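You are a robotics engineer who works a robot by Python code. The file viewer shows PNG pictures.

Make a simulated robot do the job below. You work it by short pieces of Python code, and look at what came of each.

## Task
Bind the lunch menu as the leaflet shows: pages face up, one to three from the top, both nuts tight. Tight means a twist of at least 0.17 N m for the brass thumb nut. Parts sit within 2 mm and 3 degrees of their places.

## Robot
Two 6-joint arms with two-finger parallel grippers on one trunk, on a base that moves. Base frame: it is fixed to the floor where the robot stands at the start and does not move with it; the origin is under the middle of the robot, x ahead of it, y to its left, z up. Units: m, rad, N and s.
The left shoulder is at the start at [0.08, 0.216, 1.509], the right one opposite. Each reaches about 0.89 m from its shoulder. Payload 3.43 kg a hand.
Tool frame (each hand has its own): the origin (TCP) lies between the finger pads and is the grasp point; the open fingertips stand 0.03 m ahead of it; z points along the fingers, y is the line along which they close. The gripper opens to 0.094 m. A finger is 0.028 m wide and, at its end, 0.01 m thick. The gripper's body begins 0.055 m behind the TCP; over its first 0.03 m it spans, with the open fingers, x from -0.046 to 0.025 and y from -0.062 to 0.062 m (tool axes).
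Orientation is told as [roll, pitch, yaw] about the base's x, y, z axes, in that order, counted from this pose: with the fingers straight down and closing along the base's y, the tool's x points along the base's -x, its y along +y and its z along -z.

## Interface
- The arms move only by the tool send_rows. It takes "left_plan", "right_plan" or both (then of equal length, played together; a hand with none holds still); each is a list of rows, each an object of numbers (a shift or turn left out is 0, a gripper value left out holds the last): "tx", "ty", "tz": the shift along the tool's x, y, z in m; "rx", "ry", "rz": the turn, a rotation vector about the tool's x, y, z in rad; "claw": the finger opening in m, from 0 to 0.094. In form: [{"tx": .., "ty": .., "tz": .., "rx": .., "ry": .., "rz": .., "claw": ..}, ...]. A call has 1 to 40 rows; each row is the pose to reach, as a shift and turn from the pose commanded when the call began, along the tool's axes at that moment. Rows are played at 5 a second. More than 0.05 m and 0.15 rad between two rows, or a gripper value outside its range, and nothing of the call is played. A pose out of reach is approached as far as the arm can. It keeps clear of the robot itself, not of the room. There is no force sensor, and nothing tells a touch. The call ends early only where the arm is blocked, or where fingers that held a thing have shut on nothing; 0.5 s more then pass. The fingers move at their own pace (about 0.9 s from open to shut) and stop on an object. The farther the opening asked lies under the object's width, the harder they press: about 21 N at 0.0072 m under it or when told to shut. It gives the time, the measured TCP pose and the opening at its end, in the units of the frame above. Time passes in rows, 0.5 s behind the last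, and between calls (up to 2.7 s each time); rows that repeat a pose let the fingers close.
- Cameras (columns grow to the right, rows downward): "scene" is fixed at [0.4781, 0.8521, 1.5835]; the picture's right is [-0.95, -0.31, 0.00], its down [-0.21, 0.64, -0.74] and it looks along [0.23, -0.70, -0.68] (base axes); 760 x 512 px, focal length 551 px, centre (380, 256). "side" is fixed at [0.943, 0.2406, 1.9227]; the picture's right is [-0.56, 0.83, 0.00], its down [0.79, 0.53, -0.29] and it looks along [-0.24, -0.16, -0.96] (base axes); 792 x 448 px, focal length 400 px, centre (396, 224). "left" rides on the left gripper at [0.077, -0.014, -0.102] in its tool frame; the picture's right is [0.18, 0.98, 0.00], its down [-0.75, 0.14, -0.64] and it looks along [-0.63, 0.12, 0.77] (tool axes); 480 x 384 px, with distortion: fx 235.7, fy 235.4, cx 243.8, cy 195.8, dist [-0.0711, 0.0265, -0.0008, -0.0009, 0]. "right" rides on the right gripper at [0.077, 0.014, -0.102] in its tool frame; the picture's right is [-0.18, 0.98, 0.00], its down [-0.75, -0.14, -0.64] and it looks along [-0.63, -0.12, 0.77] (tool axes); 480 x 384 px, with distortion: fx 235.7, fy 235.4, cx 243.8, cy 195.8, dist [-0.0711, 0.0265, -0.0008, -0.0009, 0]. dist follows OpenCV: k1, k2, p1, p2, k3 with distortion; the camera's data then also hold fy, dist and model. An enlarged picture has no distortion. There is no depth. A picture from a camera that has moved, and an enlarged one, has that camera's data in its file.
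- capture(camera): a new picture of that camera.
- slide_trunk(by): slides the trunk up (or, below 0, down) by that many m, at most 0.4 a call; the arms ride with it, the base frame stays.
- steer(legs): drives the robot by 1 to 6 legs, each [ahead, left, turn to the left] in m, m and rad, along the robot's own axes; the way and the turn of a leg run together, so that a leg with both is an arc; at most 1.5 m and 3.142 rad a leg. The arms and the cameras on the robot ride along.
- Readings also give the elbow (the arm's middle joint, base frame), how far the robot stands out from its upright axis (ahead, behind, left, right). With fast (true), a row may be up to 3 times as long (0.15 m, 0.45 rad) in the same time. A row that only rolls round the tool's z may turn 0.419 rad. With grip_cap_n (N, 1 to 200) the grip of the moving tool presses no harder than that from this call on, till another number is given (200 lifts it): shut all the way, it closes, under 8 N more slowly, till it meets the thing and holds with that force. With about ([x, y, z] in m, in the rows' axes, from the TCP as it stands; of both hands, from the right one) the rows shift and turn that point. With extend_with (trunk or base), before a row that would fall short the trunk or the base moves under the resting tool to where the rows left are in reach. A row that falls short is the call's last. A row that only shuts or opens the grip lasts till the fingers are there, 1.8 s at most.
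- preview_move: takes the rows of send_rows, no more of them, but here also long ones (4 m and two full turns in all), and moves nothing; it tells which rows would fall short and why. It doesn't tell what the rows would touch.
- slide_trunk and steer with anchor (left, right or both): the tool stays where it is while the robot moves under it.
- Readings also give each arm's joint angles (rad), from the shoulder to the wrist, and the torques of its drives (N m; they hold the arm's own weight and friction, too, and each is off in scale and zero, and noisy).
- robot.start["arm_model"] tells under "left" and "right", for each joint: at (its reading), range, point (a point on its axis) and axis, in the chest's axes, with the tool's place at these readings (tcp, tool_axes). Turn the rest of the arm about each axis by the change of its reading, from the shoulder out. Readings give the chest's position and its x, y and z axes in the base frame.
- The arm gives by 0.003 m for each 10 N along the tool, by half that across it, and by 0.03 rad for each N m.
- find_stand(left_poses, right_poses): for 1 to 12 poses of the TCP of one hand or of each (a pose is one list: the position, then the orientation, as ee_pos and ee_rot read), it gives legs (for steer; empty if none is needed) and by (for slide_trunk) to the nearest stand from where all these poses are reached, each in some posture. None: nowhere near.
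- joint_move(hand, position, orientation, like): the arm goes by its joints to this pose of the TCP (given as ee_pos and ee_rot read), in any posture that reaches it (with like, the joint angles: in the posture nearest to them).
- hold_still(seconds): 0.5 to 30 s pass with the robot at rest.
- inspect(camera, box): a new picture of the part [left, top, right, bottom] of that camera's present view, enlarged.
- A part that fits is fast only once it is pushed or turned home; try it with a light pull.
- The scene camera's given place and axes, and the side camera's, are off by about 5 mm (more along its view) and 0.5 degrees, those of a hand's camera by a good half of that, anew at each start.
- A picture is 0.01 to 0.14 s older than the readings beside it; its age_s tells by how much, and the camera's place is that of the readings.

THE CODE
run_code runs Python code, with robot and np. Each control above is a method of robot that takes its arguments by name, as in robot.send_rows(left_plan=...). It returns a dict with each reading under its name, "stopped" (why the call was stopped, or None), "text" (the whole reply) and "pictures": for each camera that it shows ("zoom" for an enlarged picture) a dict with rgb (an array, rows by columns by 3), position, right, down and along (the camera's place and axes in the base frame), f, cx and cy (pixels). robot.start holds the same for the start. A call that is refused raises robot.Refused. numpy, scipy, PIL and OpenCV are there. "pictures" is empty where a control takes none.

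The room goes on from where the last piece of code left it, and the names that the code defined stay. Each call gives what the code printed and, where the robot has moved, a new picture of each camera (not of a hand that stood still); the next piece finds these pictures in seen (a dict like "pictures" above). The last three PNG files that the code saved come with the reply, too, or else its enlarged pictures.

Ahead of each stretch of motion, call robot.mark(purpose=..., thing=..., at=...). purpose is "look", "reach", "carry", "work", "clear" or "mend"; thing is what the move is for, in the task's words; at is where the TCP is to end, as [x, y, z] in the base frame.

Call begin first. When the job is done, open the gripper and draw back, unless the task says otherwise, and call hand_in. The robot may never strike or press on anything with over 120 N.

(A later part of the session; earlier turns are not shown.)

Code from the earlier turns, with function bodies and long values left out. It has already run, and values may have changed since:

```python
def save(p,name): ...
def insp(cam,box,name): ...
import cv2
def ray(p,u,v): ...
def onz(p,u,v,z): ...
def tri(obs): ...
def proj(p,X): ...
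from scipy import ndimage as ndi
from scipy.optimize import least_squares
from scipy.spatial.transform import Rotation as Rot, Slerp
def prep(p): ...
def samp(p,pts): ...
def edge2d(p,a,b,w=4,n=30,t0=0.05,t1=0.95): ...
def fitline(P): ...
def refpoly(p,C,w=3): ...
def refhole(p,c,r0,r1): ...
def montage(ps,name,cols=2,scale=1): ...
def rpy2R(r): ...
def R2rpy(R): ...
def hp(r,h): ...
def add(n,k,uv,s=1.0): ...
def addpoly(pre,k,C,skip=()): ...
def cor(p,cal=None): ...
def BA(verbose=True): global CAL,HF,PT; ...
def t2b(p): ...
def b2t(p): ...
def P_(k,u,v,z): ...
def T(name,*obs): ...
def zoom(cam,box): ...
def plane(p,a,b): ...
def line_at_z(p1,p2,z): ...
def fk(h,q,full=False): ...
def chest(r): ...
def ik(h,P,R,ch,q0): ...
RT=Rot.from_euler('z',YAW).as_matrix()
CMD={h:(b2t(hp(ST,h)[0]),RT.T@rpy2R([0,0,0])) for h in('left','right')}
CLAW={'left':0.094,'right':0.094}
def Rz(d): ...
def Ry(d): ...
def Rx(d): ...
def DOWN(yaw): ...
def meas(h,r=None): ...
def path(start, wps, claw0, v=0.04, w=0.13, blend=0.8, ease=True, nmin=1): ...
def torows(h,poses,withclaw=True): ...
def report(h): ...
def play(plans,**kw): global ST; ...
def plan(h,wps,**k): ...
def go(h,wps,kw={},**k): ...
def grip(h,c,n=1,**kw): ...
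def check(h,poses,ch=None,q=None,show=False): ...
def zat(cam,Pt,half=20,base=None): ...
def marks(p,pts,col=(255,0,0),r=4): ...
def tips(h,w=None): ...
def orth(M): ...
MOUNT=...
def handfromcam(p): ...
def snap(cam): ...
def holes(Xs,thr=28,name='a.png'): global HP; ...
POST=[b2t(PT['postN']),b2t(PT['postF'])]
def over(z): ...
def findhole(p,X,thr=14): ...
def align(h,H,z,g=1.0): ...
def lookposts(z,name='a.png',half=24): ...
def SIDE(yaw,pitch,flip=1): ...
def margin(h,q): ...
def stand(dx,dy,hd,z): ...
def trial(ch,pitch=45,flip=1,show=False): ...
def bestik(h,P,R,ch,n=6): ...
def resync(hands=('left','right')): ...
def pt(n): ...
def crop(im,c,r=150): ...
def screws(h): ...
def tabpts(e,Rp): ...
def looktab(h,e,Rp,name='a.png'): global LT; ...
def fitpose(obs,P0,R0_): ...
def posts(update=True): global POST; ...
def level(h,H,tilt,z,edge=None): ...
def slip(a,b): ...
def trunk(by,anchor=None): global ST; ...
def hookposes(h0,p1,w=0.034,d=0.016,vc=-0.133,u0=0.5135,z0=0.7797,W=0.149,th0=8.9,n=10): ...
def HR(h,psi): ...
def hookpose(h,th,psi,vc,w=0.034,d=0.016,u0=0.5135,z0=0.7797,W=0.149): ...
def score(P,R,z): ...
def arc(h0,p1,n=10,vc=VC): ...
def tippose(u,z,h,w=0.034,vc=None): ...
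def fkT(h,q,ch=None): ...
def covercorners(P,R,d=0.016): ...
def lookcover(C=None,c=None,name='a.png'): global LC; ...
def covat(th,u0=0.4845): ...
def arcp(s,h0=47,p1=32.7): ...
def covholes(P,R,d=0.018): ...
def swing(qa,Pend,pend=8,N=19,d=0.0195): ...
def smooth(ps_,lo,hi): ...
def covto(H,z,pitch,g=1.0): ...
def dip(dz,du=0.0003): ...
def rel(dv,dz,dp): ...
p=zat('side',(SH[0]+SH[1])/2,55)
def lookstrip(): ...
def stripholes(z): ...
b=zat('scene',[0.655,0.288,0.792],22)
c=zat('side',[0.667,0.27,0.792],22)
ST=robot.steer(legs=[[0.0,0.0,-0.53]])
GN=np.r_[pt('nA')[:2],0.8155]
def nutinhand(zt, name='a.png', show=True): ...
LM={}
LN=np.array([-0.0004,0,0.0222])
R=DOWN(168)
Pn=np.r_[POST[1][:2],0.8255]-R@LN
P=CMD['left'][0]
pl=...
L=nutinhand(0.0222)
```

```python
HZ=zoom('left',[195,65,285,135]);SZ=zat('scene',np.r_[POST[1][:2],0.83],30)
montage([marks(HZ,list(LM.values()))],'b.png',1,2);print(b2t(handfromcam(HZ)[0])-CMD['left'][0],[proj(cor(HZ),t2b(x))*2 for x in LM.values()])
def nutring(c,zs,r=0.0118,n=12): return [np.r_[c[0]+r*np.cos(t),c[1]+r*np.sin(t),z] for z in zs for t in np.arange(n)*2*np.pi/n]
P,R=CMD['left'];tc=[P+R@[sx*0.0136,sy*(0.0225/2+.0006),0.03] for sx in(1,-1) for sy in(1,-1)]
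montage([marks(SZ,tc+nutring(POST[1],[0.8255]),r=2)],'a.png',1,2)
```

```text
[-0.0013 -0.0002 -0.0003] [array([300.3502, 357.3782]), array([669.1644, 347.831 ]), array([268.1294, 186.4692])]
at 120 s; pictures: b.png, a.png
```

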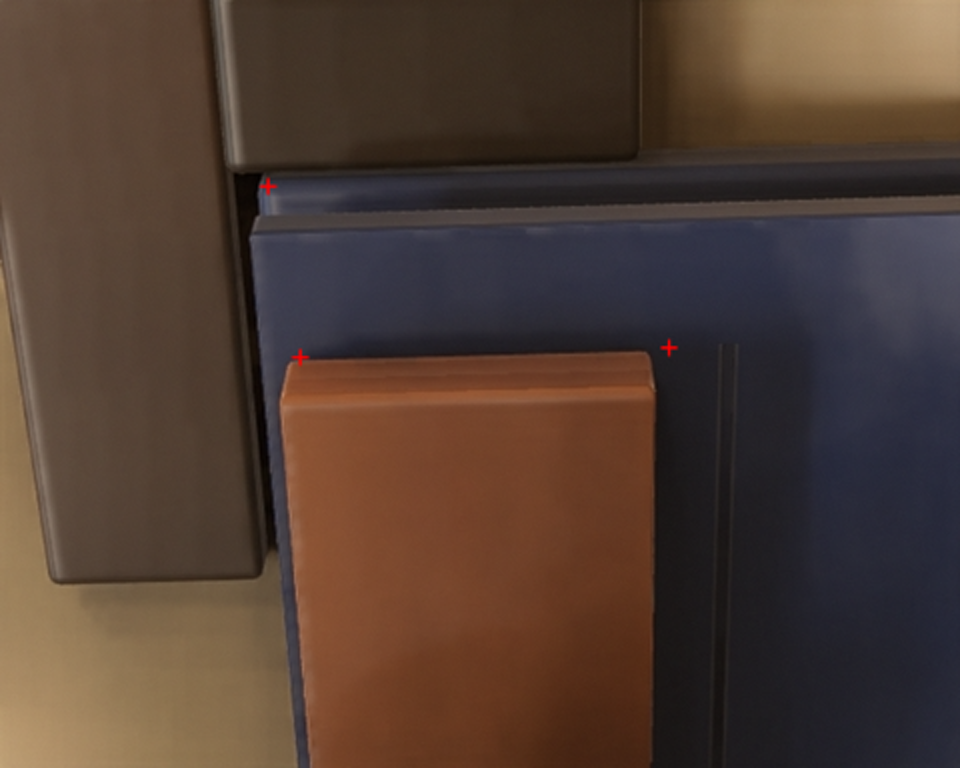

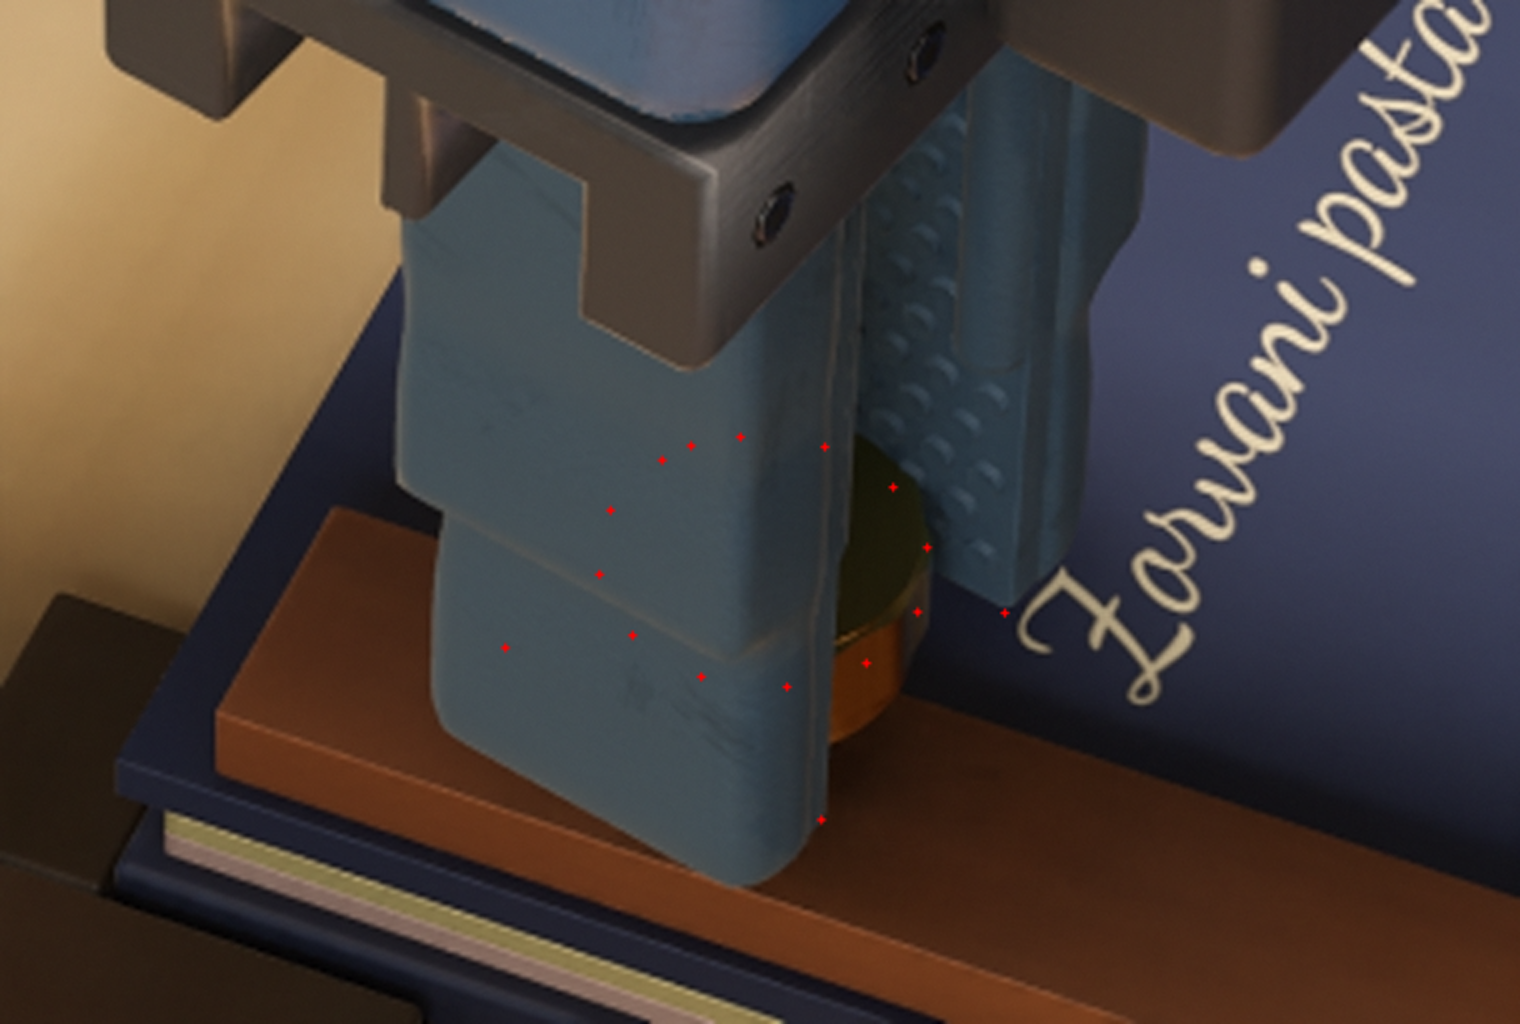

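```python
def withpose(p,P,R):
    t,Rm=MOUNT[p['cam']];q=dict(p);q['position']=t2b(P+R@t);M=RT@R@Rm;q['right'],q['down'],q['along']=M.T;return q
def fithand(lms,feats):
    P0,R0_=CMD['left'];Pf,Rf=fkT('left',ST['left_joint angles']);Pm,Rm=meas('left');Rp=Rot.from_matrix([Rf,Rm]).mean().as_matrix();Pp=(Pf+Pm)/2
    def f(x):
        P=Pp+x[:3];R=Rot.from_rotvec(x[3:]).as_matrix()@Rp;r=[]
        for X,p,uv in lms: r+=list((proj(cor(withpose(p,P,R)),t2b(X))-uv)/(p['f']/0.15*0.0004))
        for l,p,uv in feats: r+=list((proj(cor(p),t2b(P+R@np.array(l)))-uv)/2.5)
        return np.r_[r,x[:3]/0.0008,x[3:]/0.0015]
    s=least_squares(f,np.zeros(6),x_scale=.001);P=Pp+s.x[:3];R=Rot.from_rotvec(s.x[3:]).as_matrix()@Rp
    print('res',s.fun.round(1));print('fit-cmd mm',np.round((P-P0)*1000,2),'deg',np.degrees(Rot.from_matrix(R@R0_.T).as_rotvec()).round(2),'fk-cmd',np.round((Pf-P0)*1000,2));return P,R
Pf,Rf=fithand([(LM['sFL'],HZ,(140,205)),(LM['sFR'],HZ,(328,199.5)),(LM['cTL'],HZ,(125,117.5))],[([-0.0136,0.01185,0.03],SZ,(504,302))])
for L in([-0.0008,0.0003,0.0225],[-0.0002,0.0002,0.0215]): X=Pf+Rf@np.array(L);print(X,np.round((X-POST[1])*1000,2),(proj(cor(SZ),t2b(X))-proj(cor(SZ),t2b(np.r_[POST[1][:2],0.8255])))*2)
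def twist(axis_xy,dyaw,dz,n,claw=None,start=None):
    P,R=start or CMD['left'];c=np.r_[axis_xy,P[2]];sp=np.array([min(1,(i+1)/2,(n-i)/2) for i in range(n)]);ss=np.cumsum(sp)/sp.sum()
    return [(c+Rz(dyaw*s)@(P-c)+[0,0,dz*s],Rz(dyaw*s)@R,claw) for s in ss]
for tw in (twist(CMD['left'][0][:2],-325,0,16),twist(CMD['left'][0][:2],-325,-0.003,16),twist(CMD['left'][0][:2]+[.0005,0],-325,-0.003,16)):
    try: print(robot.preview_move(left_plan=torows('left',tw))['text'])
    except Exception as e: print('refused',e)
```

```text
res [ 0.3 -1.1 -1.1 -0.9  0.  -0.3 -1.9  0.2  1.3 -0.3 -1.3  0.  -0.1  0.1]
fit-cmd mm [ 0.99 -1.41 -1.  ] deg [-0.   -0.01 -0.14] fk-cmd [ 0.09 -1.02  0.66]
[0.6235 0.2741 0.8242] [ 0.54 -1.62 12.86] [ 0.8929 -6.0886]
[0.6241 0.2741 0.8252] [ 1.15 -1.65 13.86] [ -6.4017 -18.2343]
left hand would fall short: row 9, 10, 11, 12, 13, 14, 15, 16 (row 9: joint 6 at its end (1 is at the shoulder); short by 0.001 m and 2.932 rad; another posture of the arm reaches the last pose; with extend_with the robot looks for a place from which the rows are in reach)
left hand would fall short: row 9, 10, 11, 12, 13, 14, 15, 16 (row 9: joint 6 at its end (1 is at the shoulder); short by 0.001 m and 2.932 rad; another posture of the arm reaches the last pose; with extend_with the robot looks for a place from which the rows are in reach)
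left hand would fall short: row 9, 10, 11, 12, 13, 14, 15, 16 (row 9: joint 6 at its end (1 is at the shoulder); short by 0.001 m and 2.932 rad; another posture of the arm reaches the last pose; with extend_with the robot looks for a place from which the rows are in reach)
at 120 s; pictures: scene, side
```

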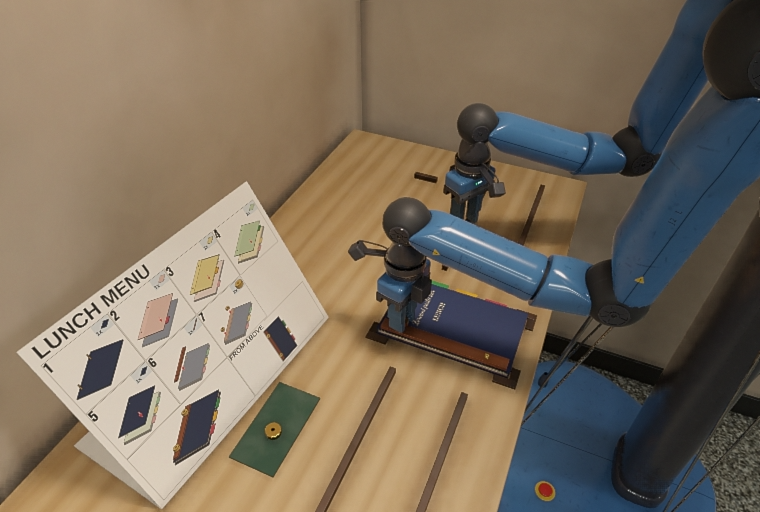

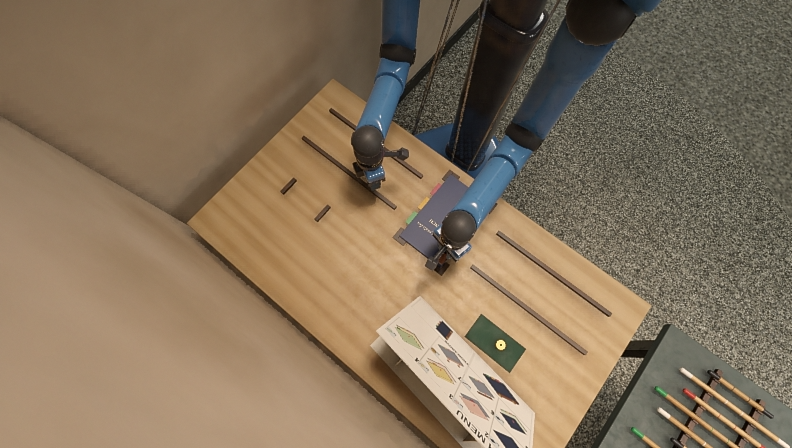

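```python
def torows(h,poses,withclaw=True):
    P0,R_=CMD[h];rows=[];last=CLAW[h];prev=np.zeros(3)
    for P,R,c in poses:
        t=R_.T@(P-P0);r=Rot.from_matrix(R_.T@R).as_rotvec();n=np.linalg.norm(r)
        if n>1e-6:
            r2=r*(n-2*np.pi)/n
            if np.linalg.norm(r2-prev)<np.linalg.norm(r-prev): r=r2
        prev=r
        d=dict(zip(['tx','ty','tz','rx','ry','rz'],map(float,np.round(np.r_[t,r],7))))
        if c is not None and abs(c-last)>1e-9: d['claw']=float(np.clip(c,0,0.094));last=c
        rows.append(d)
    return rows
P,R=CMD['left'];P=P+[-0.0005,0.0011,0]
play({'left':[(P-[0,0,d],R,None) for d in(.0008,.002,.0035,.0052)]})
def looknut(i,ztop,name='a.png'):
    global HZ,SZ
    HZ=zoom('left',[180,70,300,200]);SZ=zat('scene',np.r_[POST[i][:2],0.83],30)
    montage([marks(SZ,nutring(POST[i],[ztop]),r=2),cv2.resize(HZ['rgb'],None,fx=4/3,fy=4/3,interpolation=cv2.INTER_CUBIC)],name)
    print('fk-cmd',np.round((fkT('left',ST['left_joint angles'])[0]-CMD['left'][0])*1000,2),'cmd',CMD['left'][0])
looknut(1,0.8198)
print(robot.preview_move(left_plan=torows('left',twist(CMD['left'][0][:2],-325,-0.002,16)))['text'])
```

```text
left t 120.7 P [0.6229 0.2783 0.8422] err mm [ 0.1  1.5 -0.3] deg [-0.09  0.14 -0.12] w 0.0225 q [0.063, 0.012, 0.0, 1.784, 0.0, -1.796, 2.864] tau [0.62, 6.78, 0.69, 4.36, -0.01, -0.14, -0.02] chest z 1.3752
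fk-cmd [0.31 0.39 0.72] cmd [0.6228 0.2768 0.8425]
every row is in reach
at 121 s; pictures: scene, left, side, a.png
```

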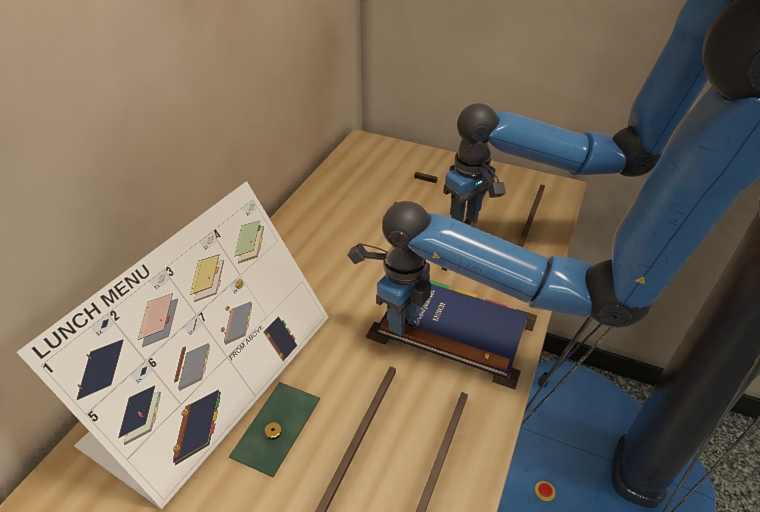

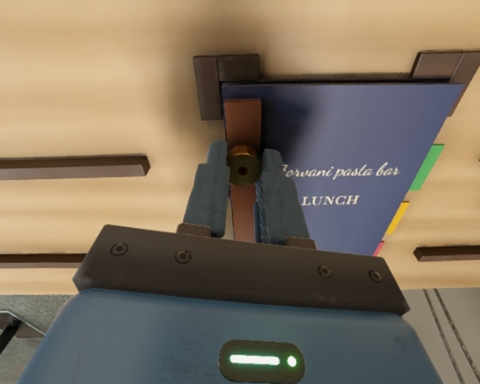

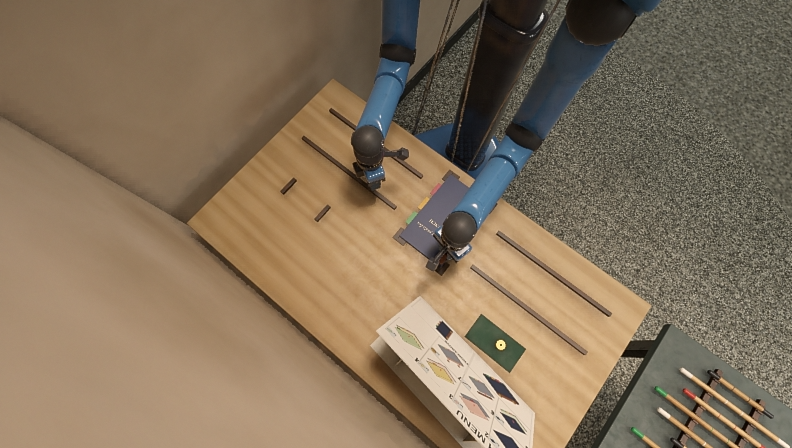

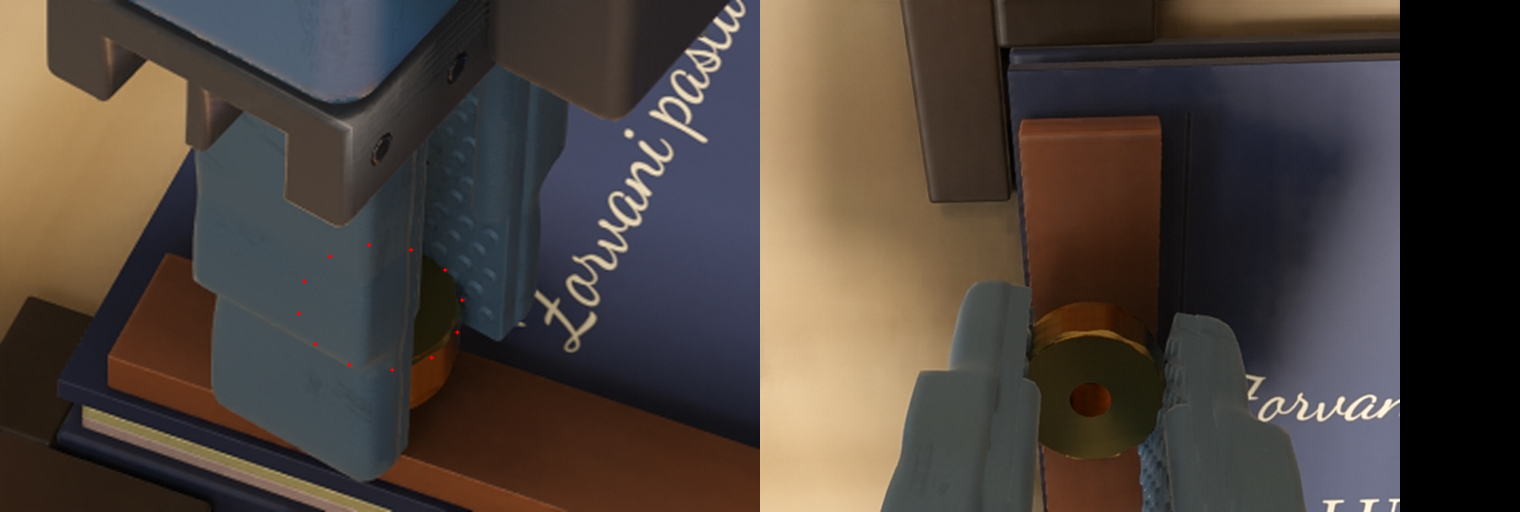

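```python
P,R=CMD['left'];P=P+[-0.0001,-0.0003,0]
play({'left':[(P-[0,0,d],R,None) for d in(.001,.002,.003)]})
looknut(1,0.8168)
```

```text
left t 121.6 P [0.6234 0.2773 0.8385] err mm [ 0.7  0.8 -1. ] deg [-0.09  0.14 -0.12] w 0.0224 q [0.061, 0.009, 0.0, 1.775, 0.002, -1.785, 2.868] tau [0.55, 7.76, 0.66, 4.83, 0.05, -0.03, 0.02] chest z 1.3752
fk-cmd [-0.55 -0.36 -0.26] cmd [0.6227 0.2765 0.8395]
at 122 s; pictures: scene, left, side, a.png
```

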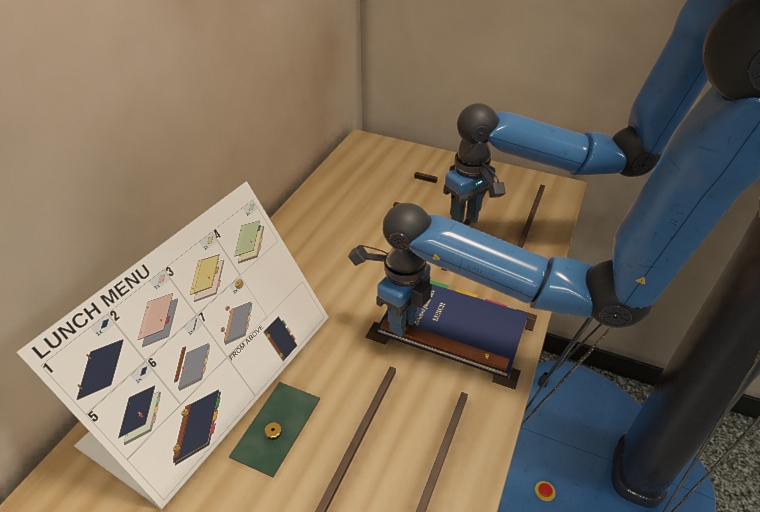

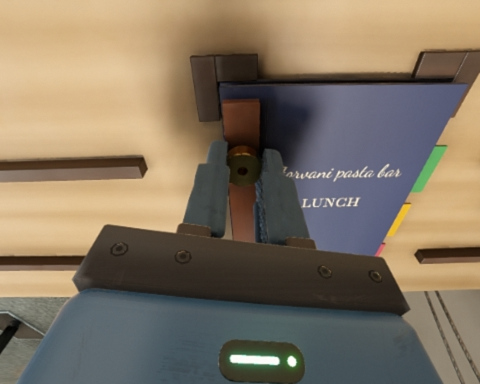

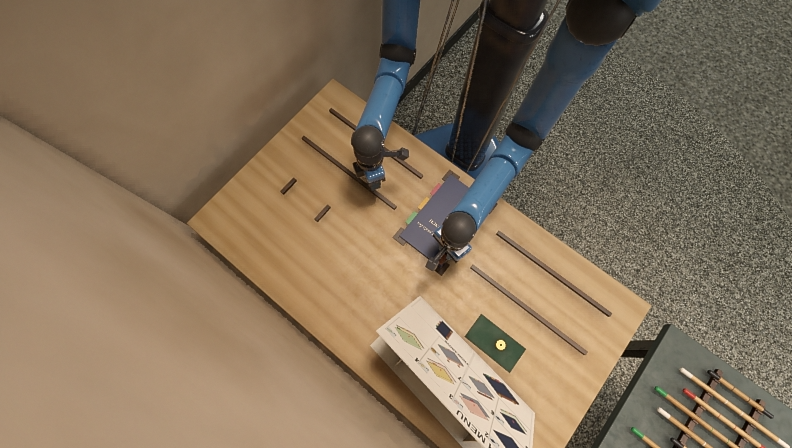

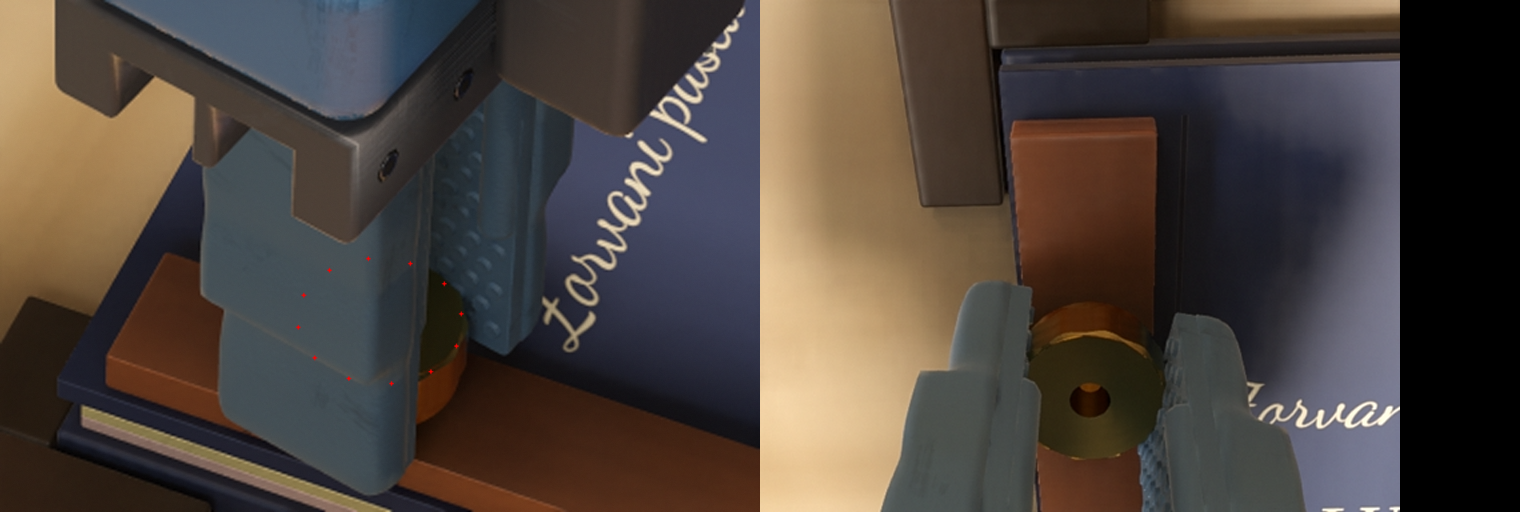

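```python
P,R=CMD['left'];P=P+[0.0002,0,0]
play({'left':[(P-[0,0,d],R,None) for d in(.001,.002)]})
looknut(1,0.8148)
```

```text
left t 122.1 P [0.6235 0.2773 0.8385] err mm [0.6 0.9 1. ] deg [ 0.    0.29 -0.18] w 0.0224 q [0.059, 0.012, 0.0, 1.77, 0.0, -1.785, 2.868] tau [-0.71, 7.94, 0.59, 4.39, 0.22, 0.69, 0.03] chest z 1.375
fk-cmd [-1.28 -0.31  1.33] cmd [0.6229 0.2765 0.8375]
at 122 s; pictures: scene, side, a.png
```

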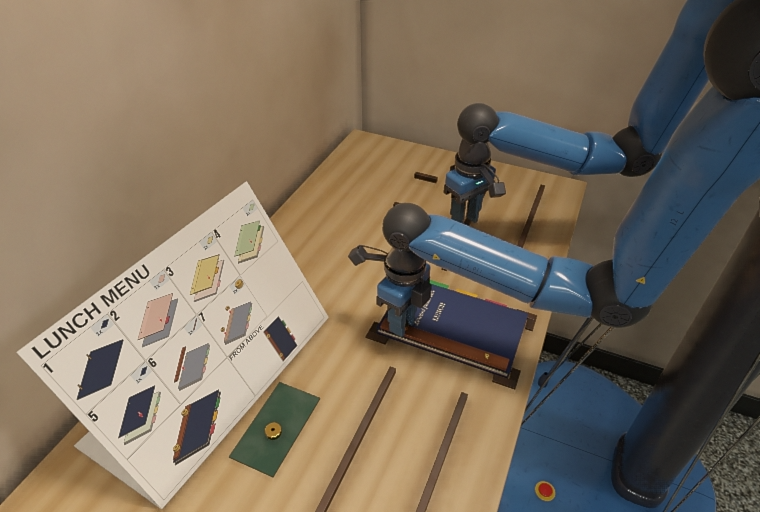

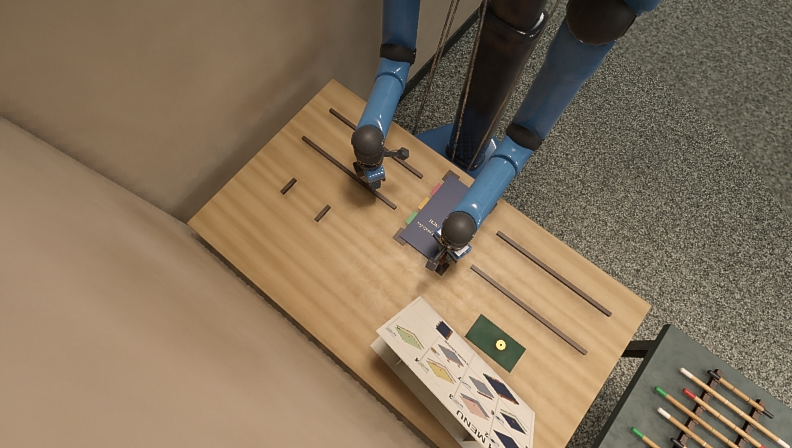

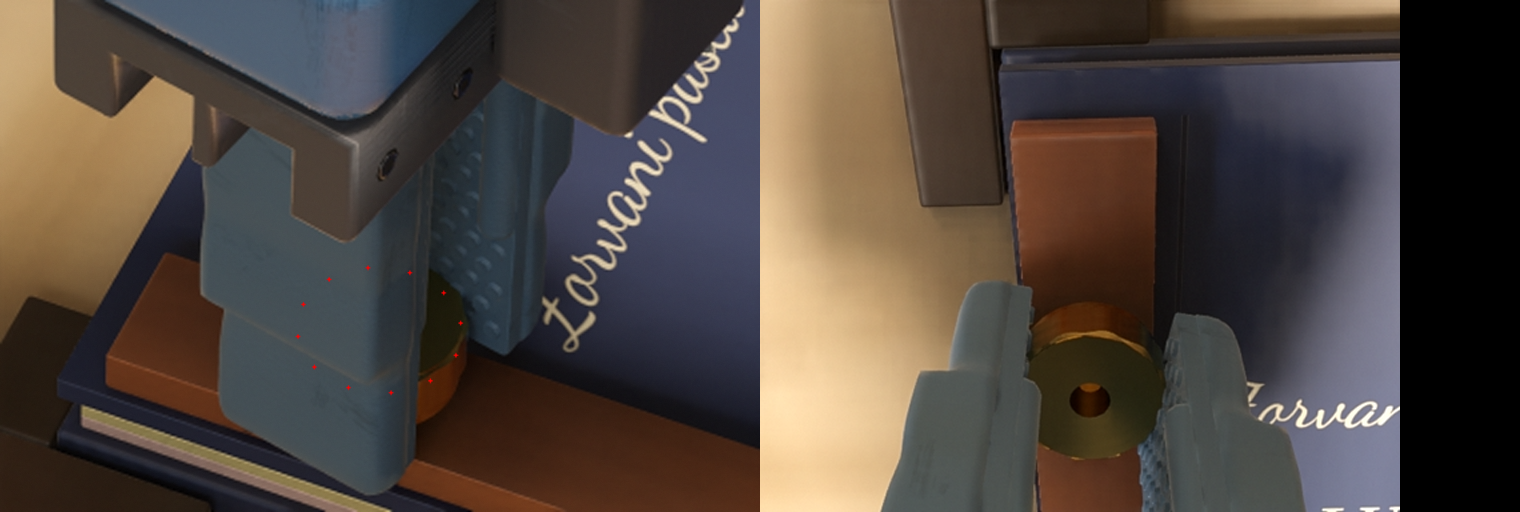

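```python
robot.mark(purpose='work',thing='first brass thumb nut',at=list(t2b(CMD['left'][0]-[0,0,0.003])))
def roll(deg,dz,n=None,claw=None,start=None,rate=22.0):
    # deg > 0: clockwise from above, about the tool's own z; dz > 0: along the tool's z (down)
    P,R=start or CMD['left'];n=n or int(np.ceil(abs(deg)/rate))+1;sp=np.array([min(1,(i+1)/2,(n-i)/2) for i in range(n)]);ss=np.cumsum(sp)/sp.sum()
    return [(P+R[:,2]*dz*s,R@Rz(deg*s),claw) for s in ss]
try: play({'left':roll(165,0.0003)})
except robot.Refused as e:
    print('refused',e);play({'left':roll(165,0.0)})
looknut(1,0.8158)
```

```text
left t 124.3 P [0.6236 0.2772 0.838 ] err mm [0.7 0.8 0.8] deg [-0.18  0.11 -0.02] w 0.0216 q [0.063, 0.01, 0.0, 1.77, 0.003, -1.784, -0.009] tau [1.01, 7.54, 0.37, 3.74, -0.03, 0.68, -0.01] chest z 1.3749
fk-cmd [-2.16  0.05  0.91] cmd [0.6229 0.2765 0.8372]
at 124 s; pictures: scene, left, side, a.png
```

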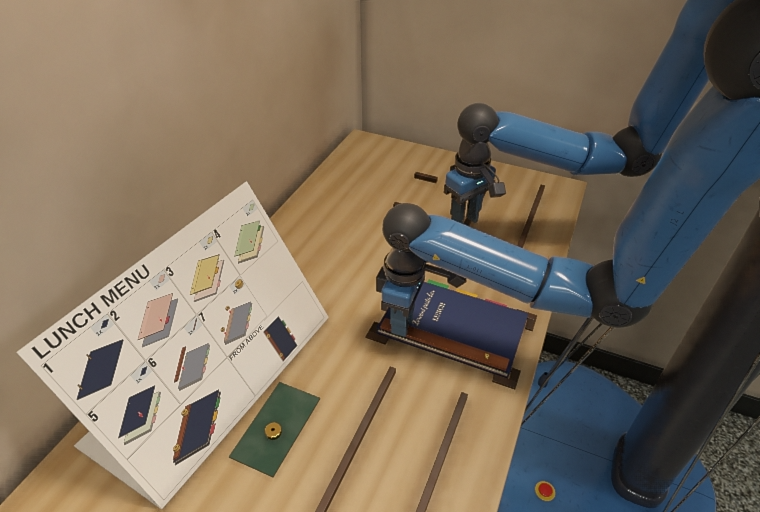

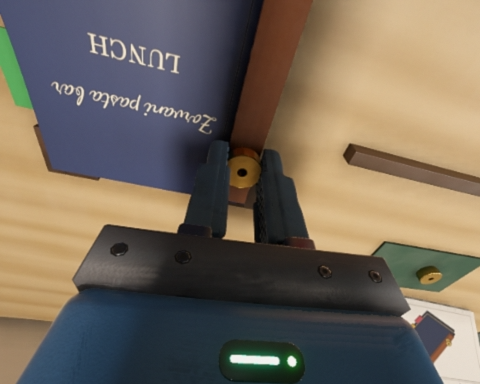

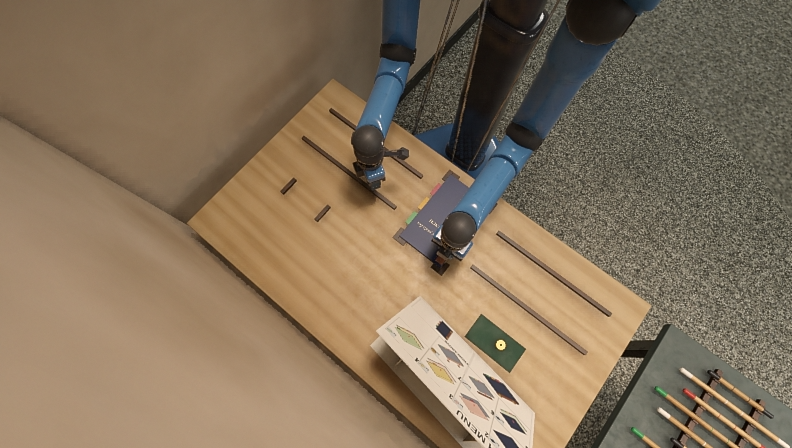

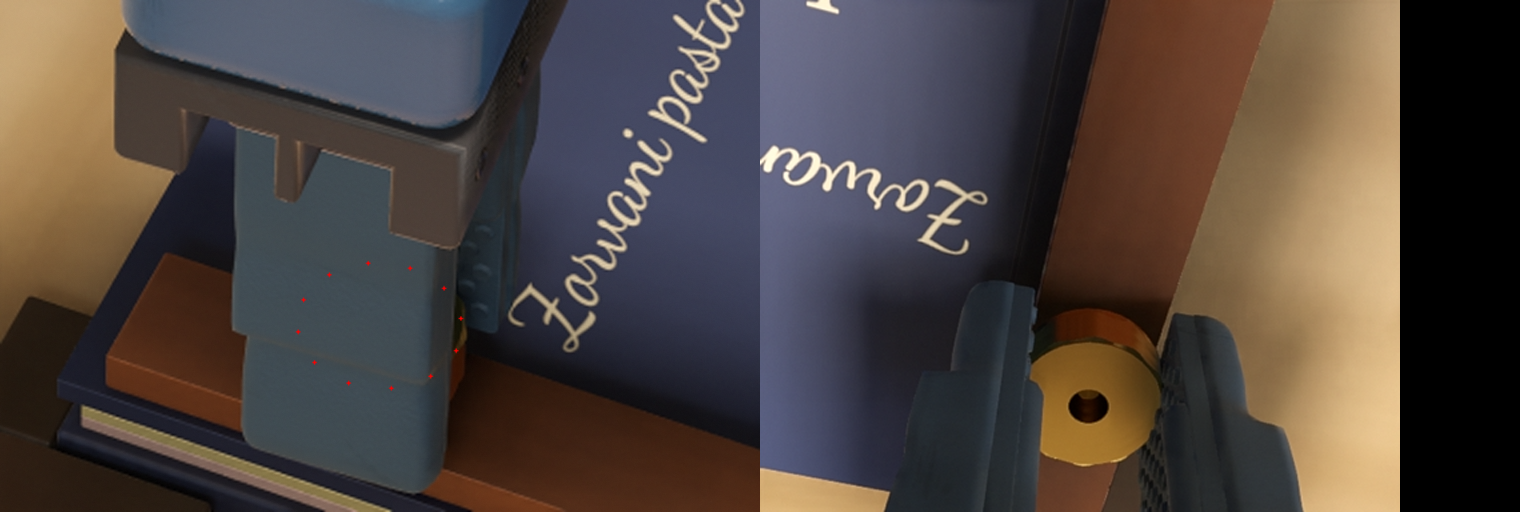

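```python
def nz(): return zoom('left',[222,152,264,188])
n0=nz()
play({'left':roll(163,0.0003)})
n1=nz();looknut(1,0.8155);montage([n0,n1],'b.png',2,1.5);print(n0['f'])
```

```text
left t 126.4 P [0.623  0.276  0.8364] err mm [ 0.1 -0.5 -0.5] deg [0.01 0.13 0.2 ] w 0.0213 q [0.059, 0.014, 0.0, 1.766, 0.0, -1.782, -2.85] tau [-1.14, 6.61, 0.37, 3.84, 0.3, 0.47, -0.05] chest z 1.3749
fk-cmd [-0.07 -0.31  1.17] cmd [0.6229 0.2765 0.8369]
2503.0
at 126 s; pictures: scene, left, side, a.png, b.png
```

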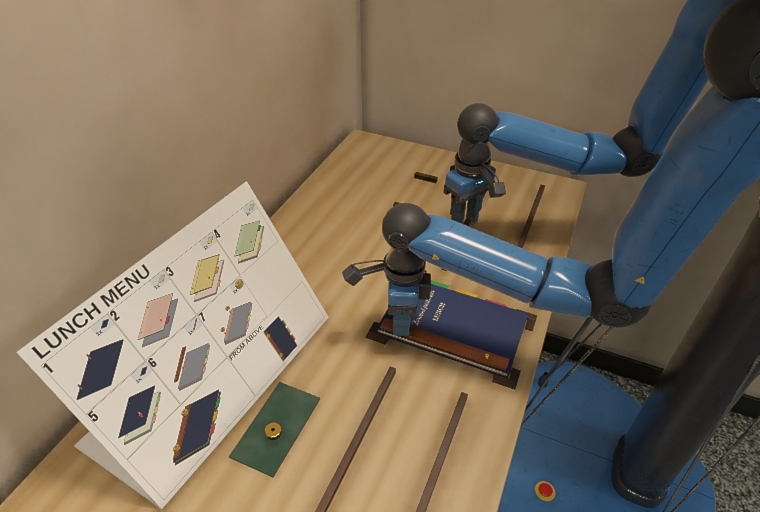

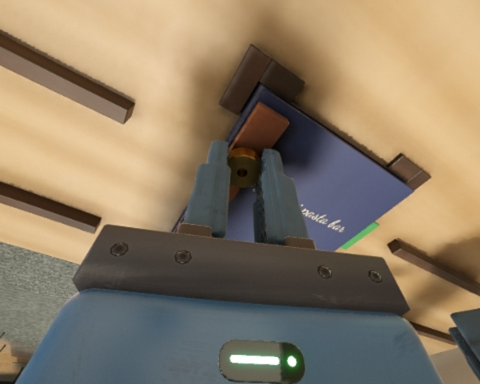

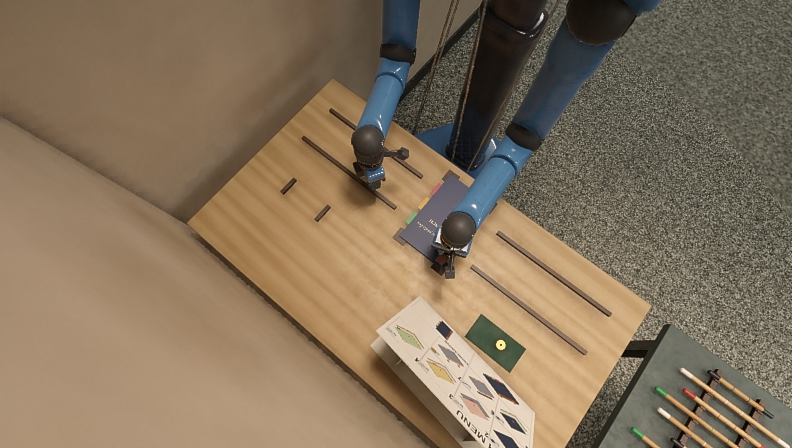

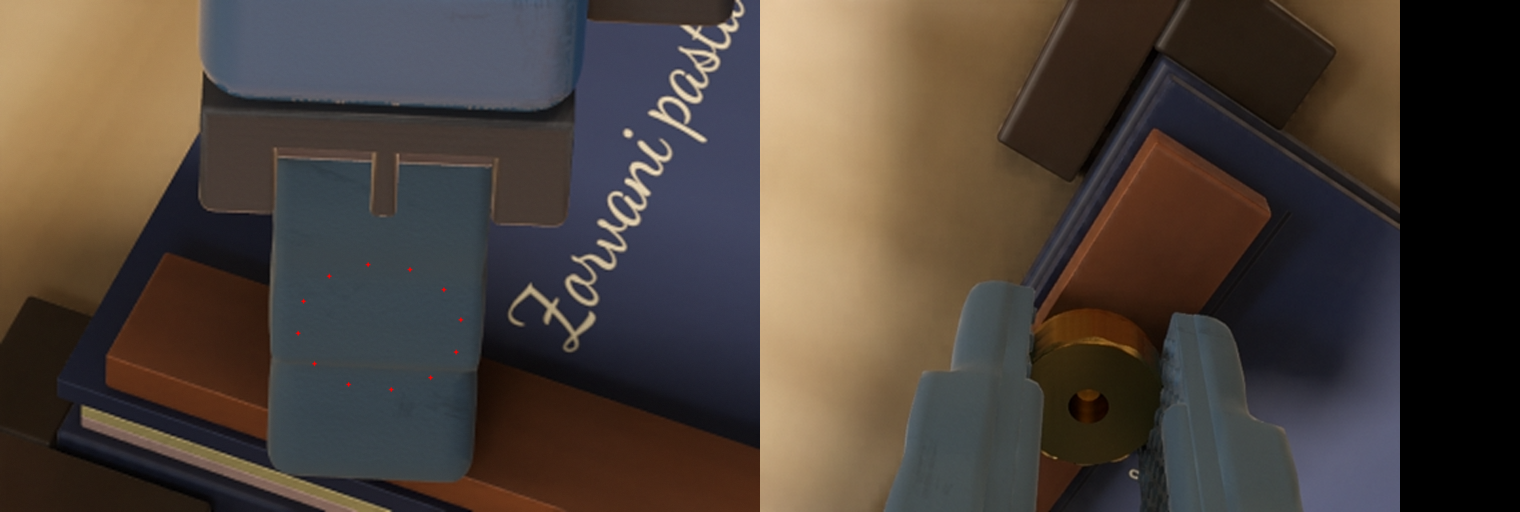

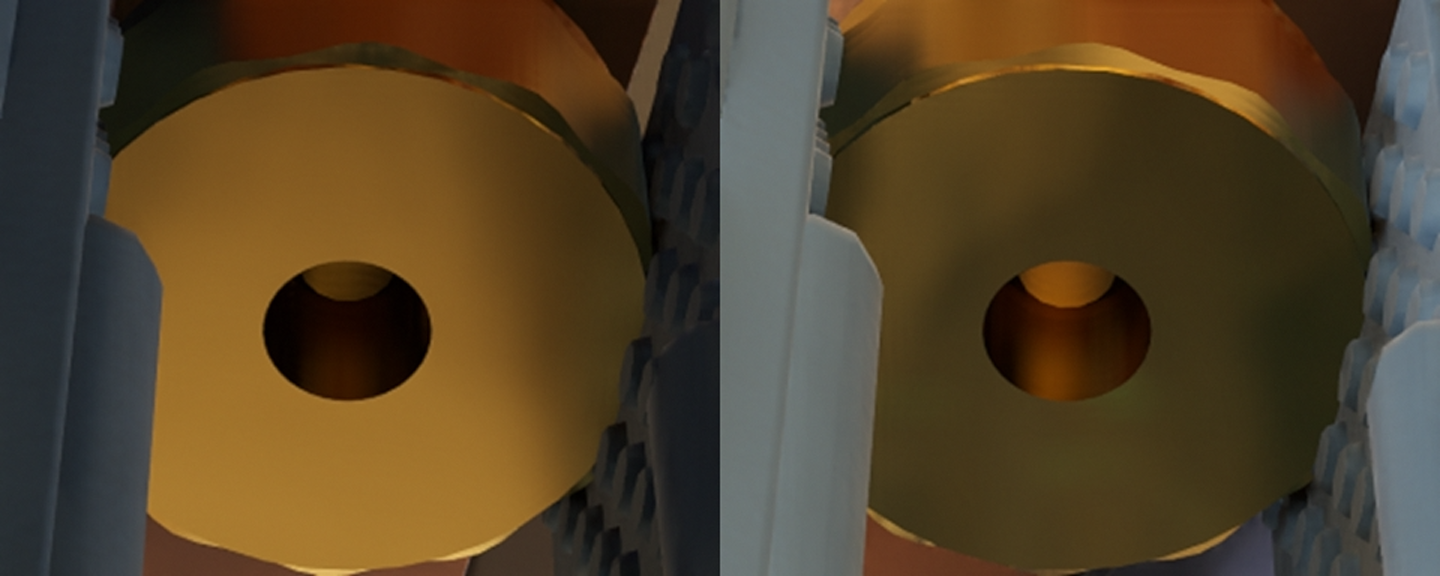

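```python
P,R=CMD['left']
play({'left':[(P,R,0.033)]+roll(-328,-0.0008)})
n0=nz();looknut(1,0.8162);montage([n0],'b.png',1,1.5)
for i in range(3):
    r_=robot.preview_move(left_plan=[{'tz':0.0}]);print(r_.get('left_joint torques'),r_.get('time_s'))
print(robot.capture(camera='left').keys())
```

```text
left t 130.7 P [0.6232 0.2757 0.8361] err mm [ 0.3 -0.8 -1.6] deg [-0.1  -0.21  0.33] w 0.0324 q [0.061, 0.01, 0.0, 1.77, 0.002, -1.777, 2.876] tau [-0.1, 6.74, 0.61, 4.44, -0.03, -0.08, 0.0] chest z 1.3753
fk-cmd [ 0.62 -0.72  0.43] cmd [0.6229 0.2765 0.8377]
None None
None None
None None
dict_keys(['stopped', 'text', 'taken', 'pictures'])
at 131 s; pictures: scene, left, side, a.png, b.png
```

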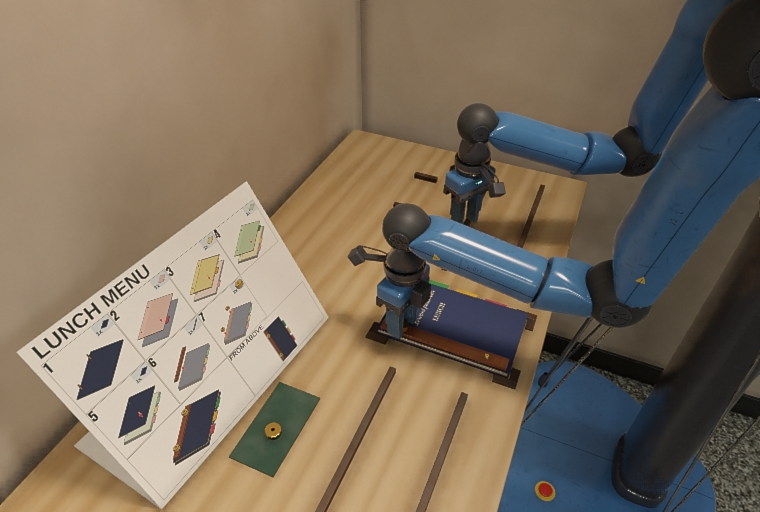

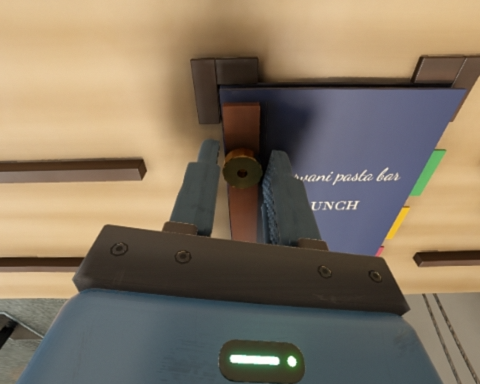

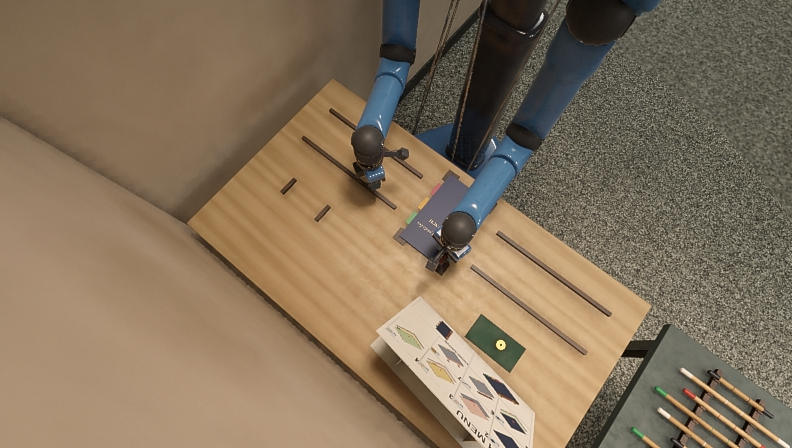

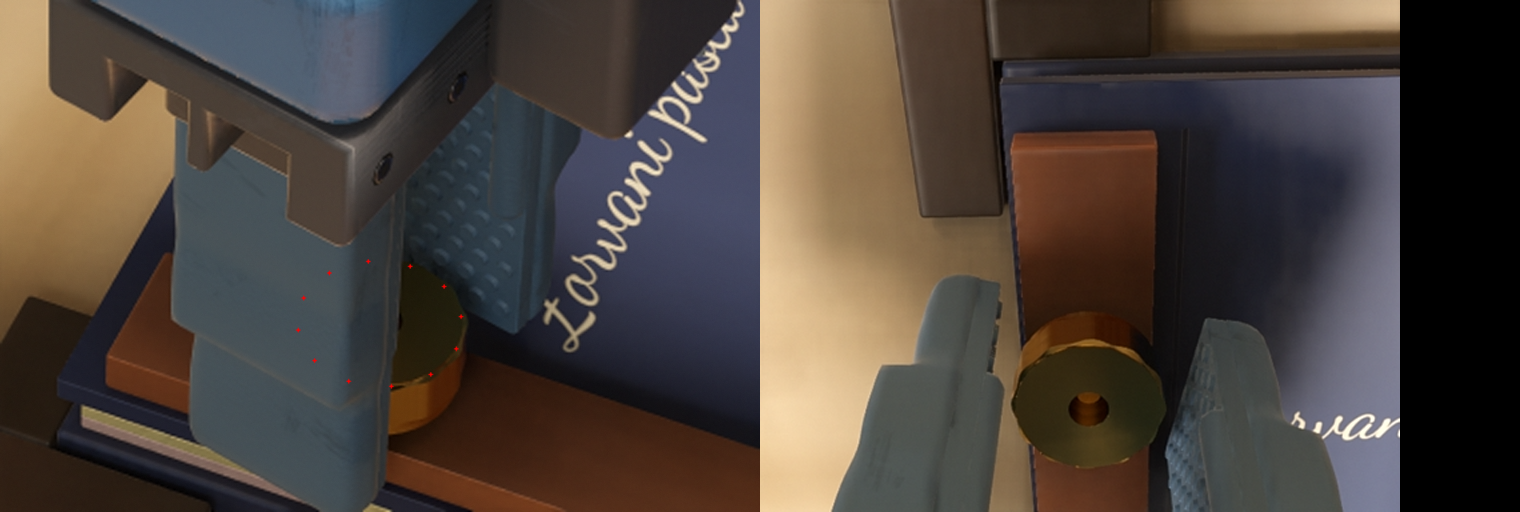

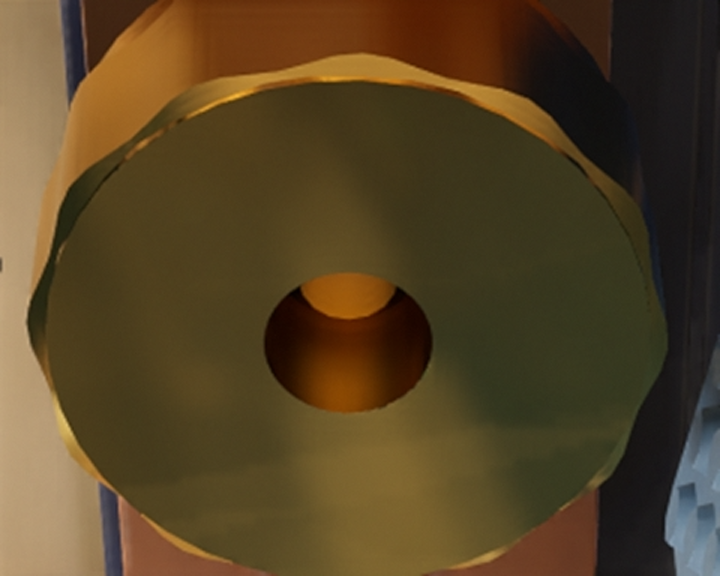

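```python
def depth(p):
    return p
P,R=CMD['left'];P=P+[-0.0009,0,0.0003]
def stroke(deg=328,cap=10,unwind=0,shift=(0,0,0)):
    P,R=CMD['left'];rows=[]
    if unwind:
        rows=[(P,R,0.033)]+roll(-unwind,0);R=rows[-1][1]
    P=P+np.array(shift);rows+=([(P,R,None)] if np.any(shift) else [])+[(P,R,0.0)]+roll(deg,0.001*deg/360,start=(P,R))
    play({'left':rows},grip_cap_n=cap)
stroke(shift=(-0.0009,0,0.0003));n1=nz()
print('torque',ST['left_joint torques'][6])
if abs(ST['left_joint torques'][6])<0.1:
    stroke(unwind=328)
n2=nz();looknut(1,0.8144);montage([n1,n2],'b.png',2,1.5)
```

```text
left t 134.6 P [0.6226 0.2761 0.8359] err mm [ 0.6 -0.3 -1.2] deg [-0.09 -0.09 -0.03] w 0.0324 q [0.063, 0.009, 0.0, 1.77, 0.002, -1.778, -2.855] tau [-0.28, 7.2, 0.67, 3.94, 0.02, -0.06, 0.0] chest z 1.3753
torque 0.0
left t 143.2 P [0.6233 0.2754 0.8355] err mm [ 1.3 -1.1 -0.7] deg [-0.06  0.16  0.2 ] w 0.0232 q [0.061, 0.009, 0.0, 1.765, 0.0, -1.777, -2.85] tau [-0.16, 7.59, 0.69, 4.93, -0.09, 0.11, -0.01] chest z 1.3753
fk-cmd [ 0.08 -0.39  0.02] cmd [0.622  0.2765 0.8362]
at 143 s; pictures: scene, left, side, a.png, b.png
```

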